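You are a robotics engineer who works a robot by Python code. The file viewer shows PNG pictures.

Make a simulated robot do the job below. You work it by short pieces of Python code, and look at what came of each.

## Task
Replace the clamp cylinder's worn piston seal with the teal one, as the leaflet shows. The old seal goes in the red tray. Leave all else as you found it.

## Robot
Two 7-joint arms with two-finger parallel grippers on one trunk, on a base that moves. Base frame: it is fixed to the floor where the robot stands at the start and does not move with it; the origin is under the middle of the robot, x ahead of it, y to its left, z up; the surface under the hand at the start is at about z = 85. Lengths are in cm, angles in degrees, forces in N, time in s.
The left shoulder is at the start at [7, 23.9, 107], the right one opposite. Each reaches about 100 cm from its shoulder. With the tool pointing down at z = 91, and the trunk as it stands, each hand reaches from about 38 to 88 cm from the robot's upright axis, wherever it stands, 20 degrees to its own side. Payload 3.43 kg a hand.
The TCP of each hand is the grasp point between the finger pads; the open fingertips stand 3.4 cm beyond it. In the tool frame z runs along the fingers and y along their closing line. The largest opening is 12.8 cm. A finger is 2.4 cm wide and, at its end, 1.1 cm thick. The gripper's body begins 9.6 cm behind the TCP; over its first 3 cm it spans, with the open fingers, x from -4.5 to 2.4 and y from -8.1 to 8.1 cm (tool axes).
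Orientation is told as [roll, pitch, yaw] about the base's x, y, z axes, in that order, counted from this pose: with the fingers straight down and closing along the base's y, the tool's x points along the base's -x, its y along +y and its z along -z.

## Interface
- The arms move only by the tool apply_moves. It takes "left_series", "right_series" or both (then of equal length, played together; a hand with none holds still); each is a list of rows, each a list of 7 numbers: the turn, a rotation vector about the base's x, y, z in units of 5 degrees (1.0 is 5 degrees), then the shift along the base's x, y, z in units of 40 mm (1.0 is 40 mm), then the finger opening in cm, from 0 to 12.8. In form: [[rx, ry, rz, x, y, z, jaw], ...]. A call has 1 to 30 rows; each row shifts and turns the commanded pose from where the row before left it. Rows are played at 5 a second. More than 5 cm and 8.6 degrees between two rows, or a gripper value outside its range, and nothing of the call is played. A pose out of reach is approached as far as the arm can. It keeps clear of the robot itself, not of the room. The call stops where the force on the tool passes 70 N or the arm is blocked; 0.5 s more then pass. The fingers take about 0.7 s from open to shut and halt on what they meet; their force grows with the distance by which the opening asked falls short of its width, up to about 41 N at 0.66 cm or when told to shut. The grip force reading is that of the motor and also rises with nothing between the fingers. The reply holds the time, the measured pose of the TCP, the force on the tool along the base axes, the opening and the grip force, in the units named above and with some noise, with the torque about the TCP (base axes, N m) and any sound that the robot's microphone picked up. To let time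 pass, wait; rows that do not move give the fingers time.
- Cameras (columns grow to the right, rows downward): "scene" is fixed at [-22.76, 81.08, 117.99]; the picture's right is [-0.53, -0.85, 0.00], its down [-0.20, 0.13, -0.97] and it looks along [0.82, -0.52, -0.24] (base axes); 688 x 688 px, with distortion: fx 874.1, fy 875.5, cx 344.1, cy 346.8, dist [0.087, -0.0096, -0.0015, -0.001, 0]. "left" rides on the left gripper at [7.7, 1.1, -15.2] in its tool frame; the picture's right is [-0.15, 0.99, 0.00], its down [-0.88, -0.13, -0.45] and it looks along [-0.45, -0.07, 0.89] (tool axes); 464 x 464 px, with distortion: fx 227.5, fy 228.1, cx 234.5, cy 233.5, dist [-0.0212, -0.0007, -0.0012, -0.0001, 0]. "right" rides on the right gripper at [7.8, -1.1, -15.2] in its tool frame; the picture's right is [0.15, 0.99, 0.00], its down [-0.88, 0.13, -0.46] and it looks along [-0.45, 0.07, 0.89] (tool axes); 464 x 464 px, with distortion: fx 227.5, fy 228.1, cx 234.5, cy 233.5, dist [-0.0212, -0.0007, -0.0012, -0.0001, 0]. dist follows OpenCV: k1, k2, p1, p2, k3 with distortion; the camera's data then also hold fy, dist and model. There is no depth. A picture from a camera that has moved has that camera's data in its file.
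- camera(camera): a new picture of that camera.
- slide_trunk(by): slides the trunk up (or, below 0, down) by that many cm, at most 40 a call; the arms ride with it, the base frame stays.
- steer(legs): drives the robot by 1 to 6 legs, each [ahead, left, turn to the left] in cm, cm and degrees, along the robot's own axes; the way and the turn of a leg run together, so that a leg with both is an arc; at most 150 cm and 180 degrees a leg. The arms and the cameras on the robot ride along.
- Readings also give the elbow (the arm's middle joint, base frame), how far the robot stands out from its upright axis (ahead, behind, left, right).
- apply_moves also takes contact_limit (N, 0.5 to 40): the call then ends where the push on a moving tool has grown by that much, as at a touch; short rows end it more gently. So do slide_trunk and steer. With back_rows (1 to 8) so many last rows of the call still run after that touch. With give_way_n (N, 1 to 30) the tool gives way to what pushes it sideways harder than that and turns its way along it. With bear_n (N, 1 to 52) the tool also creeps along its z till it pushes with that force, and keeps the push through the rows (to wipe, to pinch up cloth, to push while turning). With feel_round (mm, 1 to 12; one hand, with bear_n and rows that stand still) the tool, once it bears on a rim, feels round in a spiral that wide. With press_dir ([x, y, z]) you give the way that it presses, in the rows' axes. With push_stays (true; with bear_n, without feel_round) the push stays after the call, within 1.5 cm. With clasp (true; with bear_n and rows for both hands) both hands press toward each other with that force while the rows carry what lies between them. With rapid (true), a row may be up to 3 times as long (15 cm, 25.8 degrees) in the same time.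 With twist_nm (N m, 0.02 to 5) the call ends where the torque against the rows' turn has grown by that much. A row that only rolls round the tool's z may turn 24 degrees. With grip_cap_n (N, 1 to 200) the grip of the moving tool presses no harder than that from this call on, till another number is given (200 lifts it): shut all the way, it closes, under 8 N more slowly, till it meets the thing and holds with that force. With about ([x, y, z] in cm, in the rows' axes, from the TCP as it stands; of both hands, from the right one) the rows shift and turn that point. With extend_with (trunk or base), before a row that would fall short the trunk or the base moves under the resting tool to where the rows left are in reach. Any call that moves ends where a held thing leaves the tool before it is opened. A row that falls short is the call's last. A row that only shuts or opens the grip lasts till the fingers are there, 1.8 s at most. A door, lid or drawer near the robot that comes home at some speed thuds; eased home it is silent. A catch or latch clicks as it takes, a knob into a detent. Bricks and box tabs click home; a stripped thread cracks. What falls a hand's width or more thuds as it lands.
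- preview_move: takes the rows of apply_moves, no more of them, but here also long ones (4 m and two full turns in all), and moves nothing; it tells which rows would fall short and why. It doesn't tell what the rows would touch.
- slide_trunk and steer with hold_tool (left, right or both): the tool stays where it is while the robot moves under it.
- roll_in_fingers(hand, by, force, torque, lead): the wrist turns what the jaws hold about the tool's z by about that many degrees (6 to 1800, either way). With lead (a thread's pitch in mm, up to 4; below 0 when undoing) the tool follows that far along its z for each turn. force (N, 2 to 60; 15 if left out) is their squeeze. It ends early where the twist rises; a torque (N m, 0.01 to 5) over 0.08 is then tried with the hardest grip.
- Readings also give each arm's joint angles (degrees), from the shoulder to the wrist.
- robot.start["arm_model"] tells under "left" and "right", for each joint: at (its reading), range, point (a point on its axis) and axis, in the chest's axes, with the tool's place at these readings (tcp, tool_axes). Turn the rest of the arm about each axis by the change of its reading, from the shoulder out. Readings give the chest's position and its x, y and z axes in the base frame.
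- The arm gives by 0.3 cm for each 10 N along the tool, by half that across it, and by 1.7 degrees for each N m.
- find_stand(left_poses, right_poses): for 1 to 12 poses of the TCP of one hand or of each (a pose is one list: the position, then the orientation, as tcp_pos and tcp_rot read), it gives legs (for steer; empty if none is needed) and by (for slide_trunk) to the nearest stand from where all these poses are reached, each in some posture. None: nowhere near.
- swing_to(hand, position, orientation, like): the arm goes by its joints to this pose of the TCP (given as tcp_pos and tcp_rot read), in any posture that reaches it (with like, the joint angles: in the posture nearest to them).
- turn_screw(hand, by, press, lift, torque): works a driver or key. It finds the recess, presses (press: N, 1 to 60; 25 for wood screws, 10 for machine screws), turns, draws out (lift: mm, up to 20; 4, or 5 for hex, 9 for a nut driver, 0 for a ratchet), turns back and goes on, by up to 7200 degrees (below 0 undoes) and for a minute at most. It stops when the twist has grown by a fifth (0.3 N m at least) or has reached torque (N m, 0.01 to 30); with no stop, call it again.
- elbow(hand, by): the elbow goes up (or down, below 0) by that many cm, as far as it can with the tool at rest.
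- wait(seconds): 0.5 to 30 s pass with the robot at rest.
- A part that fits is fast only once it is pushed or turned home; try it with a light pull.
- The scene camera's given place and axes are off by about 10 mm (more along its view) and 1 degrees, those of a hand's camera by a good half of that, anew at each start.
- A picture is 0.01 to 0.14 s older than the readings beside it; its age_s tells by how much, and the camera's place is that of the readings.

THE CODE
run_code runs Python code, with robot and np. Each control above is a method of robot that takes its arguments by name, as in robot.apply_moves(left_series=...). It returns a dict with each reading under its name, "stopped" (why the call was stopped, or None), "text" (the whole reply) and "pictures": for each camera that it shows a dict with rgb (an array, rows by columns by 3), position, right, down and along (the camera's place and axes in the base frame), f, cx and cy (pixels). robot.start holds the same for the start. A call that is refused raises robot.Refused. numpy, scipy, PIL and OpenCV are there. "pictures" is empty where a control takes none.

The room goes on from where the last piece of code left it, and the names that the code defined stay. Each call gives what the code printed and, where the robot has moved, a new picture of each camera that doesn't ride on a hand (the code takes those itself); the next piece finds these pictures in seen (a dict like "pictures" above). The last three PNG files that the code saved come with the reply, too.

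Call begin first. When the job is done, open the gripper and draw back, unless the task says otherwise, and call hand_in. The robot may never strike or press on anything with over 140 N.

Request:
begin()

```text
The code runs in /workdir/runs/start0.
time_s: 0.0
left_tcp_pos: [37.73, 48.0, 110.8]
left_tcp_rot: [0.0, 0.0, 0.1]
left_contact_force: [0.0, -0.2, -0.7]
left_torque: [0.0, -0.04, -0.01]
left_grip_width: 12.81
left_finger_force: 0.1
left_joint angles: [9.6, 120.5, 11.4, 114.5, 126.5, -95.3, 26.8]
left_elbow: [6.29, 60.51, 129.73]
right_tcp_pos: [44.01, 4.46, 108.67]
right_tcp_rot: [0.0, 0.1, 0.0]
right_contact_force: [-0.2, -0.5, 0.4]
right_torque: [-0.02, -0.02, 0.02]
right_grip_width: 12.8
right_finger_force: 0.0
right_joint angles: [101.6, 5.8, -61.3, 104.0, -70.0, 115.1, -74.4]
right_elbow: [48.83, -25.45, 117.22]
trunk travel left (down, up): [-55.0, 39.0]
robot x, y, heading: [-0.03, 0.01, -0.4]
stands out: [56.4, 29.9, 69.4, 32.7]
chest position: [0.35, 0.28, 106.96]
chest axes: [[1.0, 0.0, -0.003], [0.0, 1.0, -0.002], [0.003, 0.002, 1.0]]
at 0 s; pictures: scene
```

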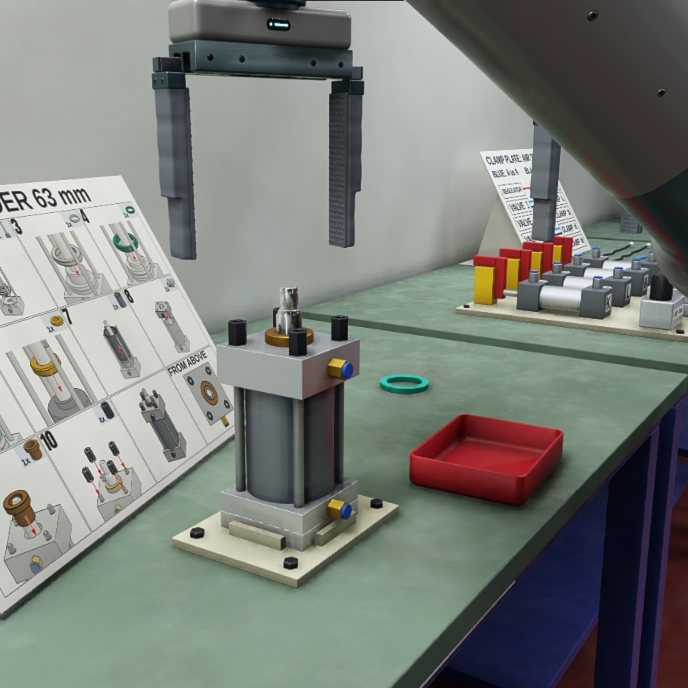

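```python
from PIL import Image
import cv2, json
def save(p,name,scale=1):
    im=Image.fromarray(p['rgb'])
    if scale!=1: im=im.resize((int(im.width*scale),int(im.height*scale)),Image.LANCZOS)
    im.save(name)
print(robot.start.keys())
for c in ['left','right']:
    r=robot.camera(camera=c)
    p=r['pictures'][c]
    print({k:v for k,v in p.items() if k!='rgb'})
    save(p,c+'.png',2)
print(robot.start['arm_model'])
p=robot.start['pictures']['scene']
print({k:v for k,v in p.items() if k!='rgb'})
Image.fromarray(p['rgb']).crop((0,160,260,620)).resize((780,1380),Image.LANCZOS).save('s.png')
```

```text
dict_keys(['stopped', 'text', 'time_s', 'left_tcp_pos', 'left_tcp_rot', 'left_contact_force', 'left_torque', 'left_grip_width', 'left_finger_force', 'left_joint angles', 'left_elbow', 'right_tcp_pos', 'right_tcp_rot', 'right_contact_force', 'right_torque', 'right_grip_width', 'right_finger_force', 'right_joint angles', 'right_elbow', 'trunk travel left (down, up)', 'robot x, y, heading', 'stands out', 'chest position', 'chest axes', 'pictures', 'arm_model'])
{'position': array([ 29.93,  49.21, 126.06]), 'right': array([ 0.1453,  0.9894, -0.0019]), 'down': array([ 0.8808, -0.1284,  0.4557]), 'along': array([ 0.4506, -0.0679, -0.8902]), 'f': 227.5, 'cx': 234.5, 'cy': 233.5, 'fy': 228.1, 'dist': array([-0.0212, -0.0007, -0.0012, -0.0001,  0.    ]), 'model': 'radial', 'age_s': 0.043}
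{'position': array([ 36.12,   3.38, 123.9 ]), 'right': array([-1.482e-01,  9.890e-01, -2.000e-04]), 'down': array([0.8814, 0.1323, 0.4536]), 'along': array([ 0.4485,  0.0671, -0.8913]), 'f': 227.5, 'cx': 234.5, 'cy': 233.5, 'fy': 228.1, 'dist': array([-0.0212, -0.0007, -0.0012, -0.0001,  0.    ]), 'model': 'radial', 'age_s': 0.019}
{'left': {'at': [9.64, 120.53, 11.4, 114.47, 126.52, -95.34, 26.77], 'range': [[-66.0, 170.0], [-23.0, 147.0], [-147.0, 147.0], [2.0, 144.0], [-164.0, 164.0], [-115.0, 115.0], [-172.0, 172.0]], 'point': [[6.68, 16.12, 0.09], [6.68, 23.73, 0.1], [5.57, 34.79, 6.56], [6.03, 60.27, 22.71], [16.61, 57.86, 25.69], [36.95, 47.59, 27.9], [36.98, 47.61, 22.4]], 'axis': [[0.0, -1.0, -0.002], [0.9854, -0.0003, 0.1705], [0.0866, -0.8604, -0.5022], [0.3387, 0.4995, -0.7974], [-0.8886, 0.4483, -0.0966], [-0.4501, -0.893, -0.0042], [-0.0051, -0.0021, 1.0]], 'slides': [False, False, False, False, False, False, False], 'tcp': [37.07, 47.64, 4.3], 'tool_axes': [[-1.0, -0.0004, -0.0051], [-0.0004, 1.0, 0.0021], [0.0051, 0.0021, -1.0]]}, 'right': {'at': [101.55, 5.79, -61.35, 103.97, -70.04, 115.12, -74.42], 'range': [[-66.0, 170.0], [-23.0, 147.0], [-147.0, 147.0], [2.0, 144.0], [-164.0, 164.0], [-115.0, 115.0], [-172.0, 172.0]], 'point': [[6.68, -16.54, 0.02], [6.68, -24.15, 0.01], [19.2, -25.45, 2.6], [48.38, -25.64, 10.26], [48.81, -15.9, 15.87], [43.18, 4.03, 25.62], [43.21, 4.05, 20.12]], 'axis': [[0.0, -1.0, -0.002], [0.2032, 0.0019, -0.9791], [0.9742, -0.1012, 0.2019], [-0.2256, -0.4787, 0.8485], [-0.2457, 0.8707, 0.4259], [-0.9631, -0.2691, -0.0056], [0.0049, 0.0031, -1.0]], 'slides': [False, False, False, False, False, False, False], 'tcp': [43.3, 4.11, 2.02], 'tool_axes': [[-1.0, -0.0004, -0.0049], [-0.0005, 1.0, 0.0031], [0.0049, 0.0031, -1.0]]}}
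{'position': array([-22.76,  81.08, 117.99]), 'right': array([-0.531 , -0.8474,  0.    ]), 'down': array([-0.2034,  0.1275, -0.9708]), 'along': array([ 0.8226, -0.5155, -0.2401]), 'f': 874.1, 'cx': 344.1, 'cy': 346.8, 'fy': 875.5, 'dist': array([ 0.087 , -0.0096, -0.0015, -0.001 ,  0.    ]), 'model': 'radial', 'age_s': 0.022}
at 0 s; pictures: left.png, right.png, s.png
```

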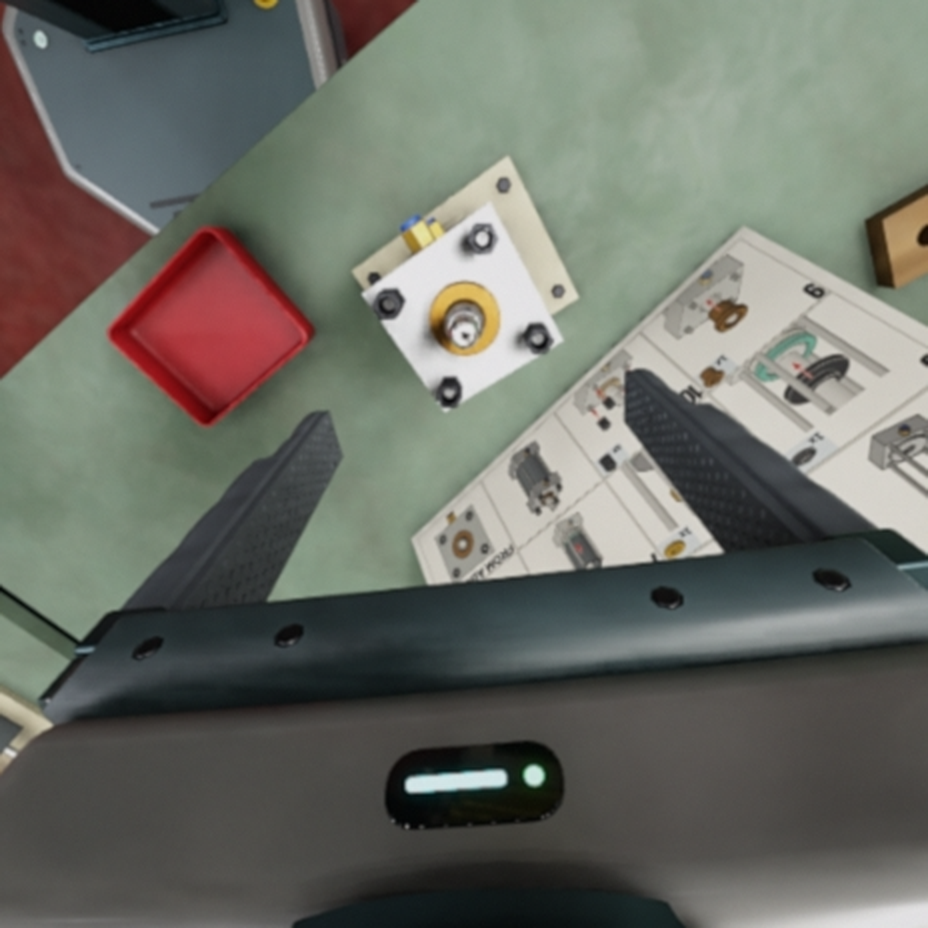

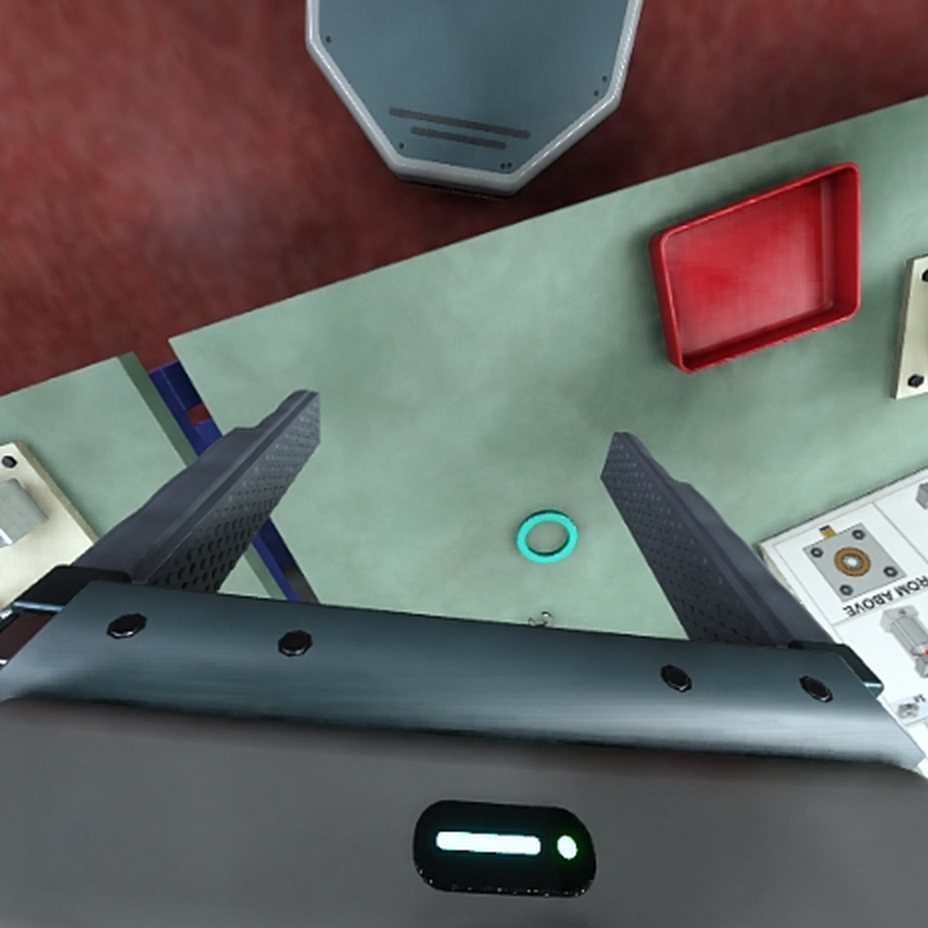

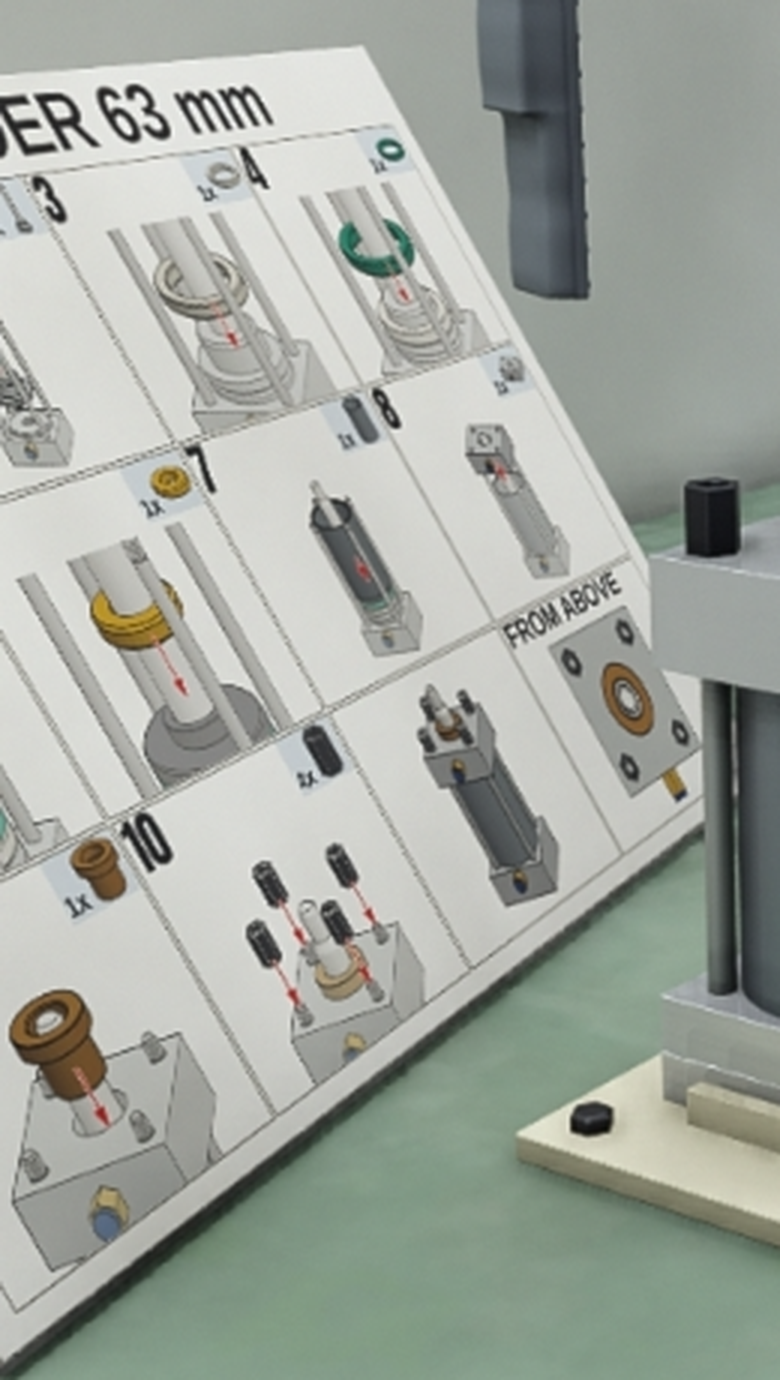

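```python
from scipy.spatial.transform import Rotation as Rot
R0=np.diag([-1.,1.,-1.])
def rpy2R(rpy): return Rot.from_euler('xyz',rpy,degrees=True).as_matrix()@R0
def R2rpy(R): return Rot.from_matrix(R@R0.T).as_euler('xyz',degrees=True)
def K(p): return np.array([[p['f'],0,p['cx']],[0,p['fy'],p['cy']],[0,0,1.]])
def camR(p): return np.array([p['right'],p['down'],p['along']],float)
def ray(p,uv):
    n=cv2.undistortPoints(np.array(uv,float).reshape(1,1,2),K(p),np.array(p['dist'],float)).ravel()
    d=camR(p).T@np.array([n[0],n[1],1.]); return np.array(p['position'],float),d/np.linalg.norm(d)
def onz(p,uv,z):
    o,d=ray(p,uv); return o+d*(z-o[2])/d[2]
def proj(p,X):
    X=np.atleast_2d(np.array(X,float)); Xc=(X-p['position'])@camR(p).T
    uv,_=cv2.projectPoints(Xc.reshape(-1,1,3),np.zeros(3),np.zeros(3),K(p),np.array(p['dist'],float))
    return uv.reshape(-1,2)
def tri(obs):
    A=np.zeros((3,3));b=np.zeros(3)
    for p,uv in obs:
        o,d=ray(p,uv);M=np.eye(3)-np.outer(d,d);A+=M;b+=M@o
    X=np.linalg.solve(A,b)
    return X,[np.round(proj(p,X)[0]-uv,1) for p,uv in obs]
S0=robot.start['pictures']['scene']
L0=robot.camera(camera='left')['pictures']['left']
Rr0=robot.camera(camera='right')['pictures']['right']
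np.set_printoptions(precision=2,suppress=True,linewidth=150)
print('rod top',tri([(S0,(289,289)),(L0,(232,166))]))
print('nut front',tri([(S0,(298,331)),(L0,(241,118.5))]))
print('nut left',tri([(S0,(237,321)),(L0,(269.5,169.5))]))
print('nut right',tri([(S0,(340,317)),(L0,(193,152))]))
print('seal',tri([(S0,(404,381)),(Rr0,(273.5,269))]))
print('leaflet br',tri([(L0,(206,270)),(Rr0,(380,272))]))
print('leaflet bl',tri([(L0,(372,113)),(S0,(0,612))]), onz(L0,(372,113),85))
print('plate c',tri([(L0,(254,78)),(S0,(298,580))]))
for uv in [(85,170),(463,49)]: print('edge',onz(Rr0,uv,85))
for uv in [(0,190),(208,0)]: print('edge',onz(L0,uv,85))
print('wood',onz(L0,(455,120),86))
print('tray',onz(L0,(106,163),86),onz(Rr0,(375,135),86))
print('thing',onz(Rr0,(272,310),85))
```

```text
rod top (array([ 34.02,  49.26, 106.34]), [array([12.8,  0.6]), array([10.5,  4.2])])
nut front (array([ 30.56,  50.51, 103.96]), [array([12.7,  0.2]), array([9.7, 4.2])])
nut left (array([ 35.4 ,  52.83, 103.88]), [array([14.7,  2.8]), array([10.7,  4.3])])
nut right (array([ 32.61,  45.75, 104.2 ]), [array([11.1, -1.3]), array([9. , 3.5])])
seal (array([63.64, 16.43, 85.89]), [array([9.5, 7.6]), array([3.6, 6.7])])
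leaflet br (array([59.82, 38.34, 84.49]), [array([0.4, 2.5]), array([-0. , -2.8])])
leaflet bl (array([32.78, 71.41, 86.85]), [array([7.7, 2.2]), array([17.7,  6.1])]) [32.42 71.16 85.  ]
plate c (array([25.8 , 53.4 , 87.38]), [array([5.7, 2.7]), array([12.8, -0.1])])
edge [ 47.56 -20.56  85.  ]
edge [22.49 33.64 85.  ]
edge [35.23  3.45 85.  ]
edge [15.29 47.66 85.  ]
wood [35.15 84.23 86.  ]
tray [33.58 26.23 86.  ] [35.13 25.21 86.  ]
thing [74.09 17.88 85.  ]
at 0 s; pictures: none, as the robot has not moved
```

```python
o,d=ray(S0,(121,176)); t=np.array([-0.64,0.77,0]); s=(np.array([59.8,38.3,85])-o)@t/(d@t); print('leaflet top right',o+s*d)
ST={'r':robot.start}
JAW={'left':12.8,'right':12.8}
def upd(r):
    if 'left_tcp_pos' in r: ST['r']=r
    return r
def pose(h):
    r=ST['r']; return np.array(r[h+'_tcp_pos'],float), rpy2R(r[h+'_tcp_rot'])
def show(h,r=None):
    r=r or ST['r']
    print(h,'pos',r[h+'_tcp_pos'],'rot',r[h+'_tcp_rot'],'F',r[h+'_contact_force'],'T',r[h+'_torque'],'w',r[h+'_grip_width'],'gf',r[h+'_finger_force'],'stop',r['stopped'],'t',r['time_s'])
def rows_for(dp,dR,jaw,step=3.0,astep=7.0,n=None):
    rv=Rot.from_matrix(dR).as_rotvec(degrees=True)
    if n is None: n=max(1,int(np.ceil(max(np.linalg.norm(dp)/step,np.linalg.norm(rv)/astep))))
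    return [list(rv/n/5)+list(np.array(dp)/n/4)+[jaw] for _ in range(n)]
def play(h,rows,**kw):
    r=None
    for i in range(0,len(rows),30):
        r=upd(robot.apply_moves(**{h+'_series':[[float(x) for x in row] for row in rows[i:i+30]]},**kw))
        if r['stopped']: break
    return r
def move(h,pos=None,R=None,jaw=None,step=3.0,astep=7.0,quiet=False,**kw):
    p0,Rc=pose(h)
    if jaw is not None: JAW[h]=jaw
    dp=np.zeros(3) if pos is None else np.array(pos,float)-p0
    if R is not None and np.shape(R)==(3,): R=rpy2R(R)
    dR=np.eye(3) if R is None else R@Rc.T
    r=play(h,rows_for(dp,dR,JAW[h],step,astep),**kw)
    if not quiet or r['stopped']: show(h)
    return r
def rel(h,dp=(0,0,0),rv=(0,0,0),jaw=None,step=3.0,astep=7.0,quiet=False,**kw):
    if jaw is not None: JAW[h]=jaw
    r=play(h,rows_for(np.array(dp,float),Rot.from_rotvec(rv,degrees=True).as_matrix(),JAW[h],step,astep),**kw)
    if not quiet or r['stopped']: show(h)
    return r
PICS=[]
def cam(c,name=None,scale=2,rot=False):
    r=upd(robot.camera(camera=c)); p=r['pictures'][c]
    if c!='scene':
        p['tcp'],p['Rt']=pose(c)
    p['cam']=c; p['id']=len(PICS); PICS.append(p)
    if name:
        im=Image.fromarray(p['rgb'])
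        im=im.resize((int(im.width*scale),int(im.height*scale)),Image.LANCZOS)
        if rot: im=im.rotate(180)
        im.save(name)
    return p
r=robot.camera(camera='left'); print(r.keys())
rel('left',(0,0,12))
print(robot.preview_move(left_series=rows_for(np.array([3,6,-5.]),rpy2R([0,-45,40])@pose('left')[1].T,12.8))['text'])
```

```text
leaflet top right [ 73.4   49.61 112.9 ]
dict_keys(['stopped', 'text', 'taken', 'pictures'])
left pos [37.71, 47.65, 122.85] rot [0.0, 0.1, 0.1] F [-0.1, -0.1, 0.9] T [0.03, -0.02, -0.03] w 12.81 gf 0.1 stop None t 2.3
every row is in reach
at 2 s; pictures: scene
```

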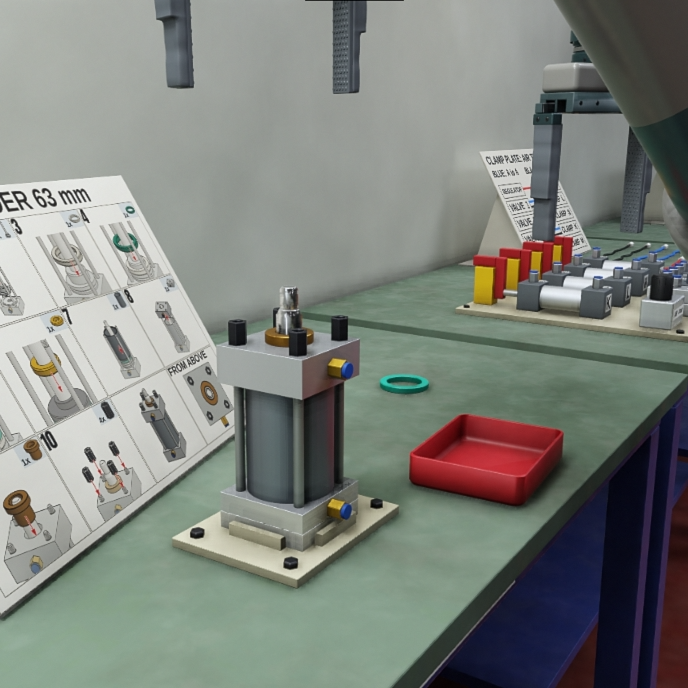

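```python
move('left',[46,56,116],[0,-42,40])
p=cam('left','a.png',2.5,True)
print(ST['r']['text'])
```

```text
left pos [45.86, 56.41, 116.04] rot [0.2, -41.9, 39.5] F [-0.5, -1.3, 0.3] T [0.01, 0.02, 0.0] w 12.81 gf 0.0 stop None t 5.3
time_s: 5.3
left_tcp_pos: [45.86, 56.41, 116.04]
left_tcp_rot: [0.2, -41.9, 39.5]
left_contact_force: [-0.5, -1.3, 0.3]
left_torque: [0.01, 0.02, 0.0]
left_grip_width: 12.81
left_finger_force: 0.0
left_joint angles: [18.8, 125.5, 1.6, 122.0, 90.8, -74.4, 71.7]
left_elbow: [2.06, 58.84, 131.61]
right_tcp_pos: [44.0, 4.45, 108.7]
right_tcp_rot: [-0.1, 0.1, 0.0]
right_contact_force: [0.1, 0.5, 0.1]
right_torque: [0.0, 0.01, 0.01]
right_grip_width: 12.8
right_finger_force: 0.1
right_joint angles: [101.6, 5.8, -61.3, 103.9, -70.0, 115.2, -74.4]
right_elbow: [48.83, -25.45, 117.22]
left joints allow a turn about the tool's z of: [240.0, -100.0]
trunk travel left (down, up): [-55.0, 39.0]
robot x, y, heading: [-0.03, 0.01, -0.4]
stands out: [56.3, 29.9, 67.8, 32.6]
chest position: [0.33, 0.27, 106.96]
chest axes: [[1.0, 0.0, -0.0028], [0.0, 1.0, -0.0019], [0.0028, 0.0019, 1.0]]
at 5 s; pictures: scene, a.png
```

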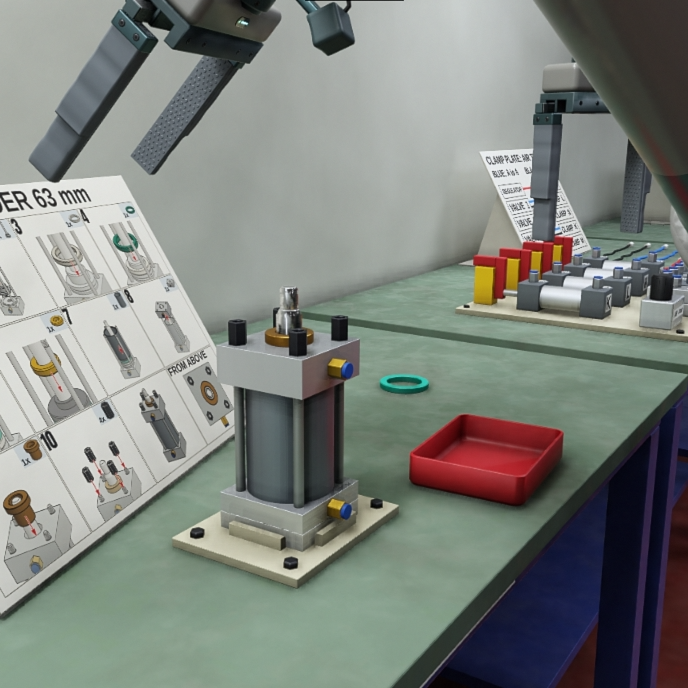

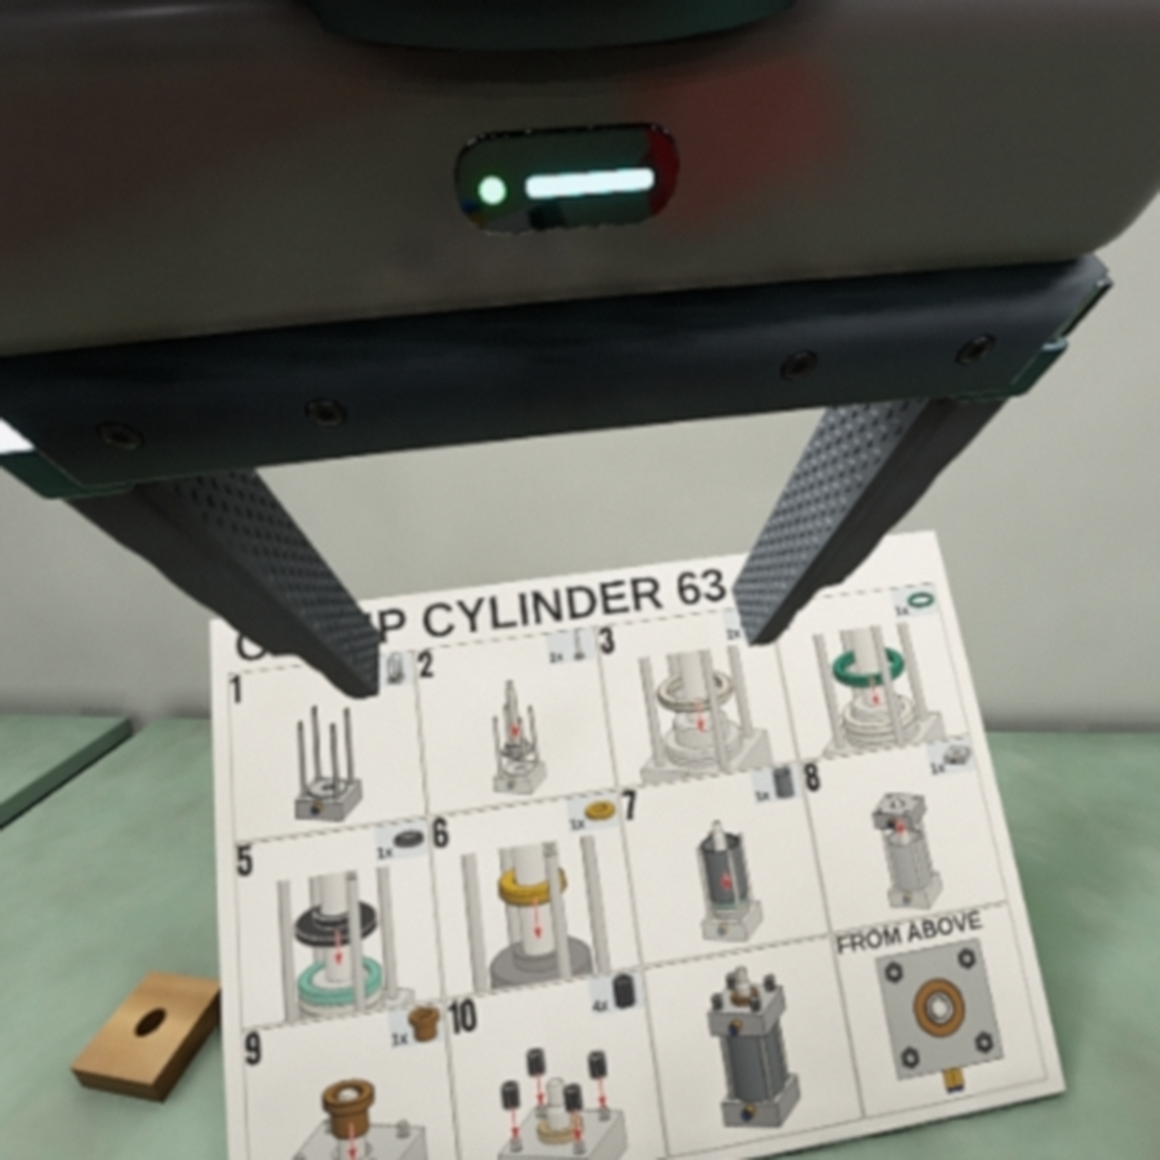

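```python
def ur(u,v,s=2.5): return (463.5-u/s,463.5-v/s)
P1=PICS[-1]
print(tri([(P1,ur(933,531)),(S0,(121,176))]))
print(tri([(P1,ur(1064,1090)),(L0,(206,270)),(Rr0,(380,272))]))
print('wood',tri([(P1,ur(150,1020)),(L0,(464,118))]))
# leaflet plane approx
n=np.array([-0.65,-0.54,0.535]); b=np.array([46,54.8,85.])
for X in [[46,56,116],[44,67,110],[57,52,110]]:
    z=rpy2R([0,-50,40])[:,2]; print((np.array(X)+3.4*z-b)@n)
move('left',[45,69,110],[0,-45,40])
p=cam('left','a.png',3,True)
move('left',[58,53,110],[0,-45,40])
p=cam('left','b.png',3,True)
```

```text
(array([ 72.  ,  48.81, 111.48]), [array([ 7. , 10.7]), array([12.4, 14. ])])
(array([59.52, 38.19, 84.5 ]), [array([1.7, 5.3]), array([-0.5,  1.6]), array([-0., -4.])])
wood (array([35.07, 87.04, 84.27]), [array([-0.6,  1.6]), array([-0.8, -1. ])])
12.56683458439302
4.716834584393024
4.36683458439302
left pos [44.87, 68.92, 109.99] rot [-0.3, -45.1, 40.3] F [-0.3, 0.6, -0.3] T [0.02, 0.03, 0.0] w 12.81 gf 0.0 stop None t 7.3
left pos [58.16, 53.12, 110.06] rot [-0.3, -45.2, 40.3] F [-0.8, -0.2, -0.3] T [-0.06, 0.02, 0.02] w 12.81 gf 0.0 stop None t 9.4
at 9 s; pictures: scene, a.png, b.png
```

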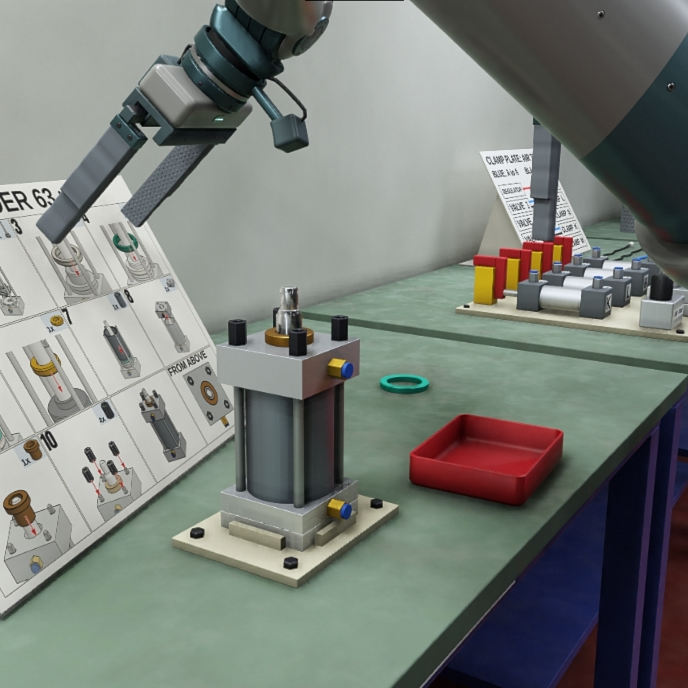

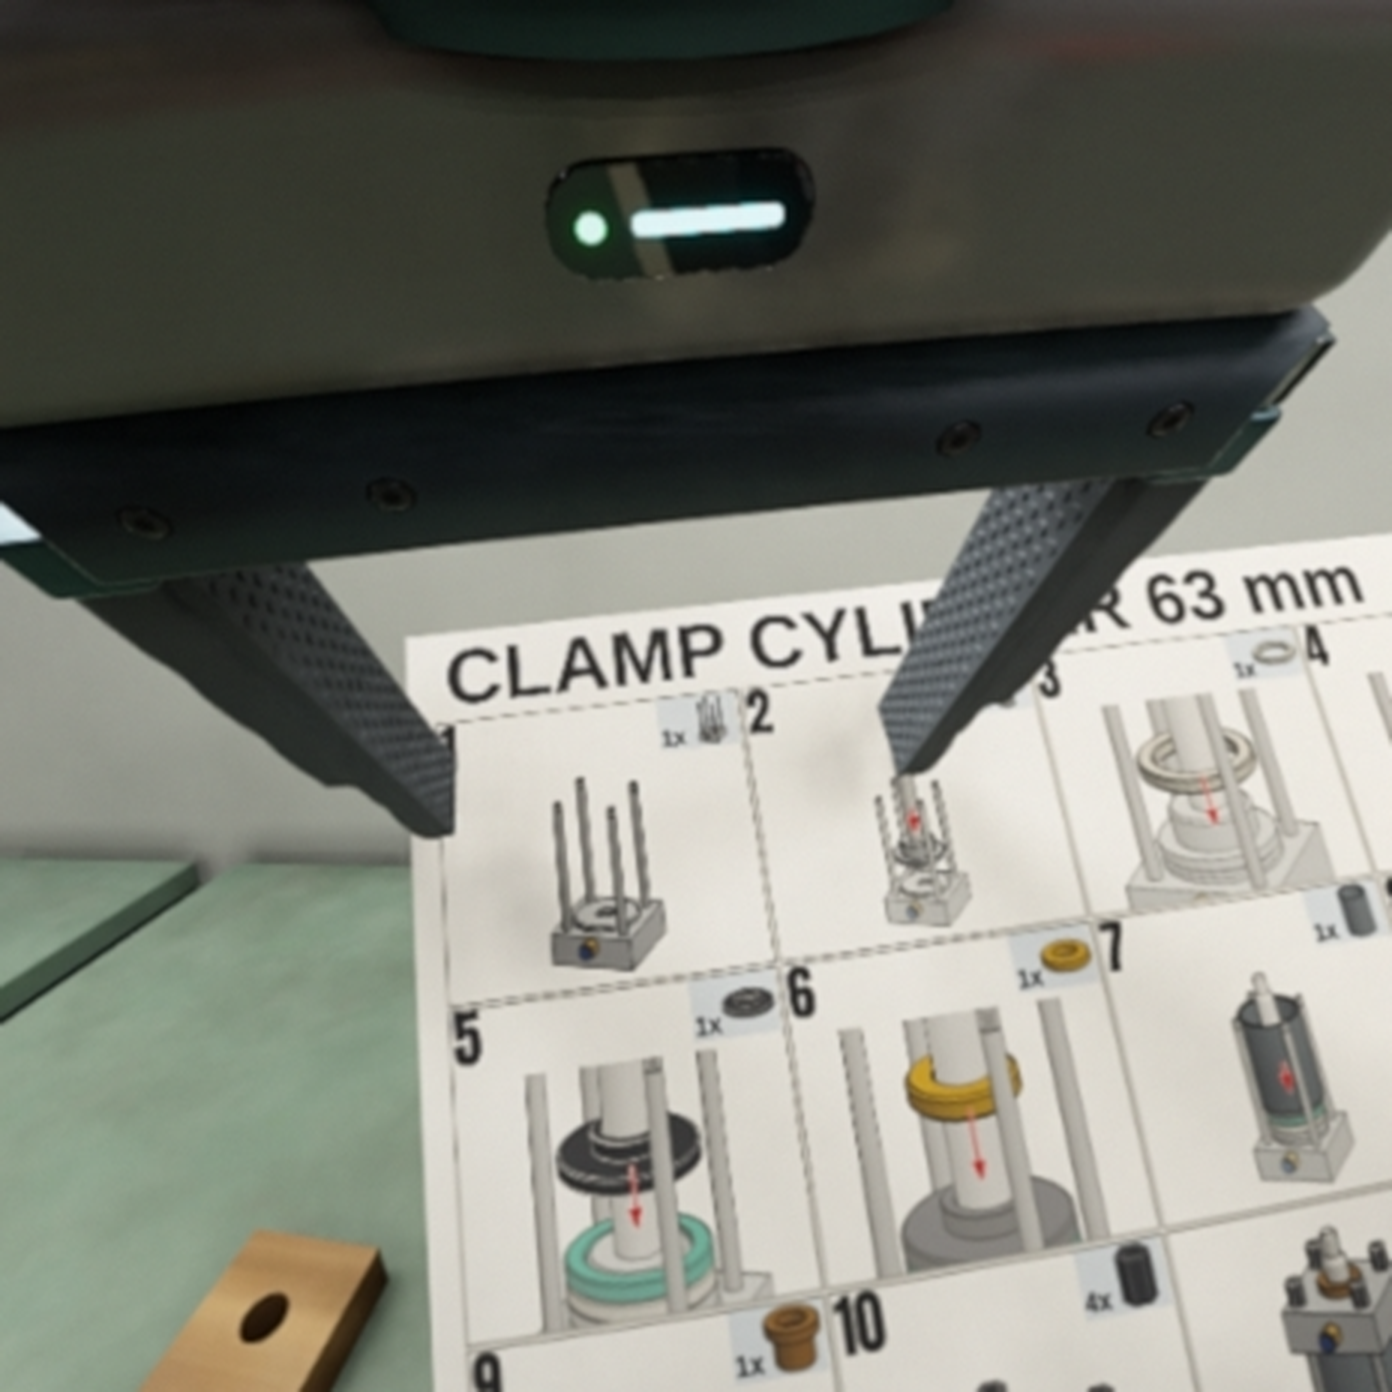

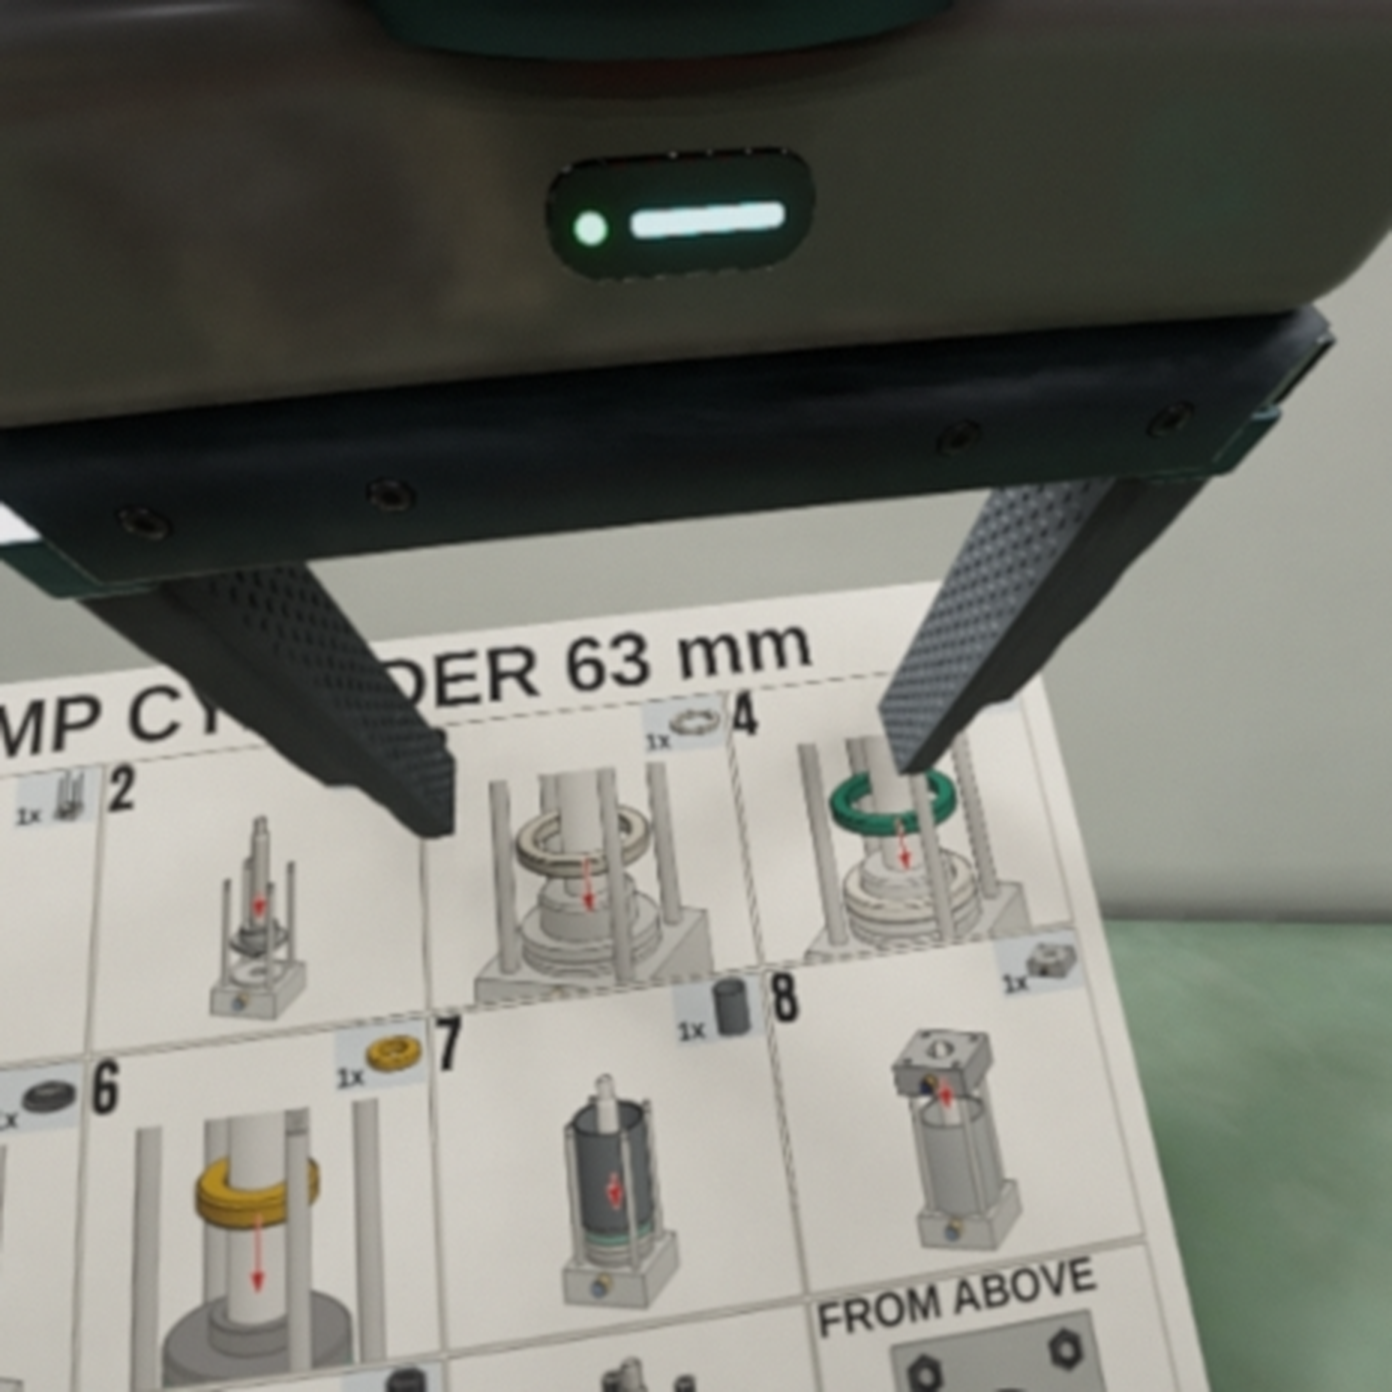

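```python
move('left',[48,50,124],[0,-20,30])
move('left',[35,68,128],[0,0,25])
p=cam('left','a.png',2,True)
move('left',[50,40,128],[0,0,25])
p=cam('left','b.png',2,True)
move('right',[60,8,118],[0,-10,25])
p=cam('right','c.png',2,True)
```

```text
left pos [47.87, 49.97, 124.13] rot [0.4, -20.0, 29.9] F [0.1, 0.3, -0.2] T [-0.02, -0.02, 0.03] w 12.81 gf 0.1 stop None t 11.2
left pos [35.28, 68.25, 127.61] rot [-0.3, 0.3, 25.1] F [0.1, 0.0, 0.9] T [-0.02, 0.02, 0.02] w 12.81 gf 0.1 stop None t 13.5
left pos [50.07, 39.65, 128.22] rot [0.2, -0.2, 25.1] F [-1.1, -0.3, -0.4] T [0.01, -0.01, -0.02] w 12.81 gf 0.0 stop None t 16.8
right pos [60.06, 7.89, 118.07] rot [-0.2, -10.2, 24.9] F [-0.5, 0.3, -0.2] T [-0.01, -0.01, 0.04] w 12.8 gf 0.0 stop None t 19.5
at 20 s; pictures: scene, a.png, b.png, c.png
```

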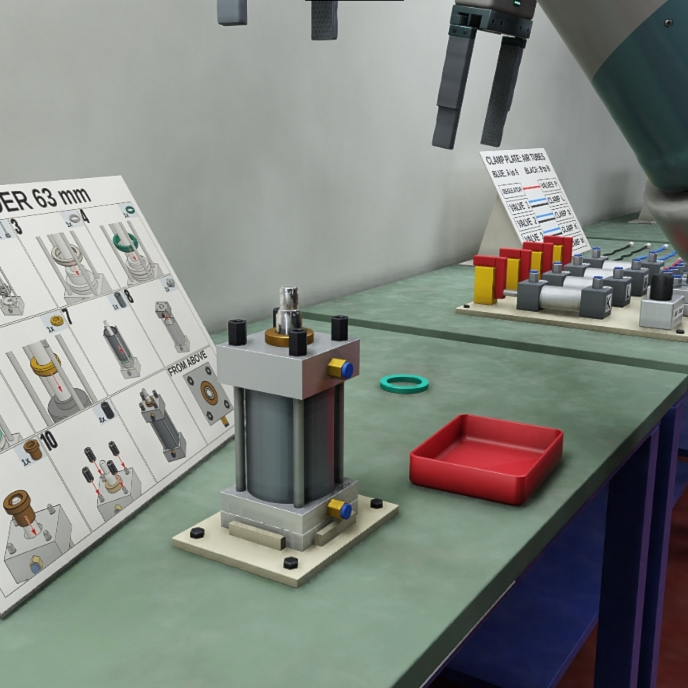

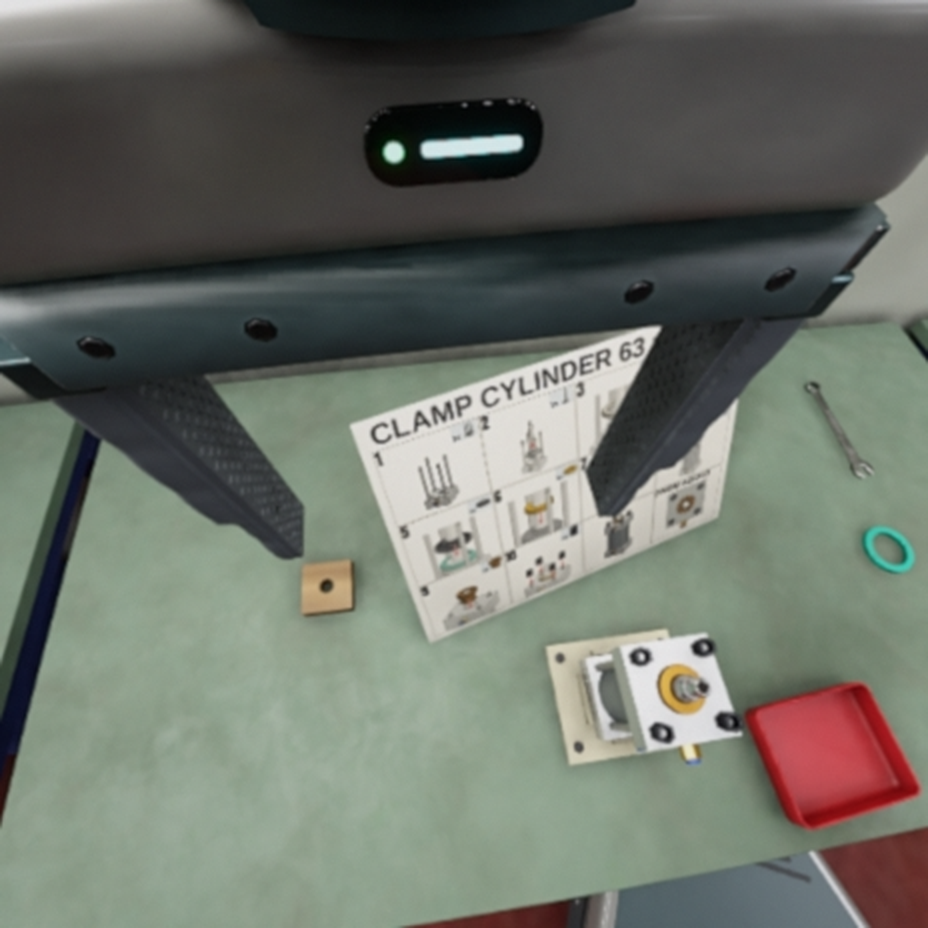

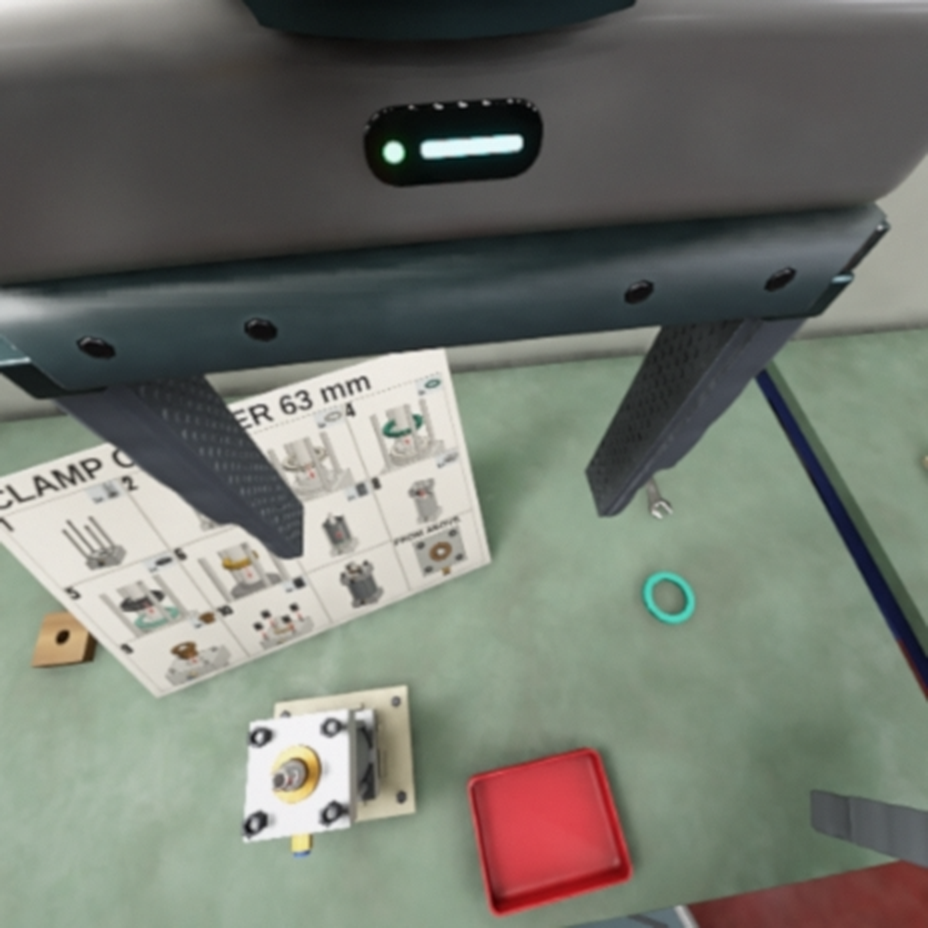

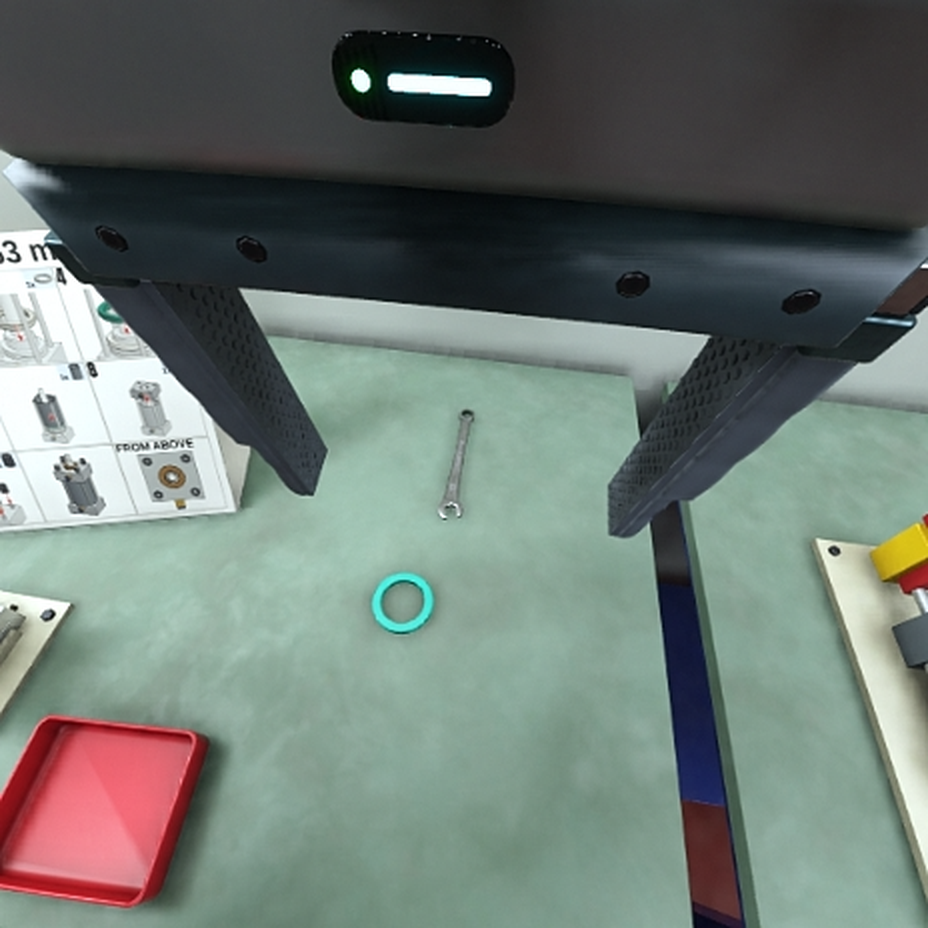

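```python
def mosaic(ps,name,scale=1.5,cols=2):
    ims=[cv2.resize(p['rgb'] if isinstance(p,dict) else p,None,fx=scale,fy=scale,interpolation=cv2.INTER_CUBIC) for p in ps]
    while len(ims)%cols: ims.append(np.zeros_like(ims[0]))
    Image.fromarray(np.vstack([np.hstack(ims[i:i+cols]) for i in range(0,len(ims),cols)])).save(name)
def settle(): return upd(robot.wait(seconds=0.5))
ps=[]
for pos,rpy in [([40,52,116],[0,0,25]),([36,57,116],[0,0,85]),([30,56,116],[0,0,140]),([40,50,116],[0,0,25]),([38,44,116],[0,0,-40]),([38,52,116],[0,-22,25])]:
    r=move('left',pos,rpy); settle()
    ps.append(cam('left'))
    if r['stopped']: break
mosaic(ps,'a.png',1.3,3)
print([p['id'] for p in ps])
```

```text
left pos [39.91, 51.78, 116.18] rot [0.2, 0.2, 25.0] F [-0.4, 0.1, -0.8] T [0.0, 0.05, 0.0] w 12.81 gf 0.0 stop None t 22.0
left pos [35.97, 57.3, 115.65] rot [-0.1, 0.1, 84.8] F [-0.3, -0.6, -0.5] T [-0.01, -0.03, 0.01] w 12.81 gf 0.1 stop None t 24.8
left pos [29.97, 55.95, 115.92] rot [-0.3, -0.2, 140.0] F [-0.3, -0.1, -0.4] T [0.03, 0.01, -0.02] w 12.81 gf 0.0 stop None t 27.6
left pos [40.04, 50.21, 116.15] rot [0.4, 0.4, 25.3] F [-0.6, 0.1, 0.2] T [-0.01, -0.02, -0.04] w 12.81 gf 0.1 stop None t 32.0
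left pos [38.0, 43.71, 115.82] rot [0.1, -0.4, -40.0] F [0.1, 0.7, -0.6] T [-0.03, -0.01, 0.01] w 12.81 gf 0.0 stop None t 35.0
left pos [38.14, 52.08, 116.24] rot [-0.2, -21.9, 25.1] F [0.0, -0.7, -0.5] T [-0.01, 0.03, 0.02] w 12.81 gf 0.1 stop None t 38.1
[6, 7, 8, 9, 10, 11]
at 39 s; pictures: scene, a.png
```

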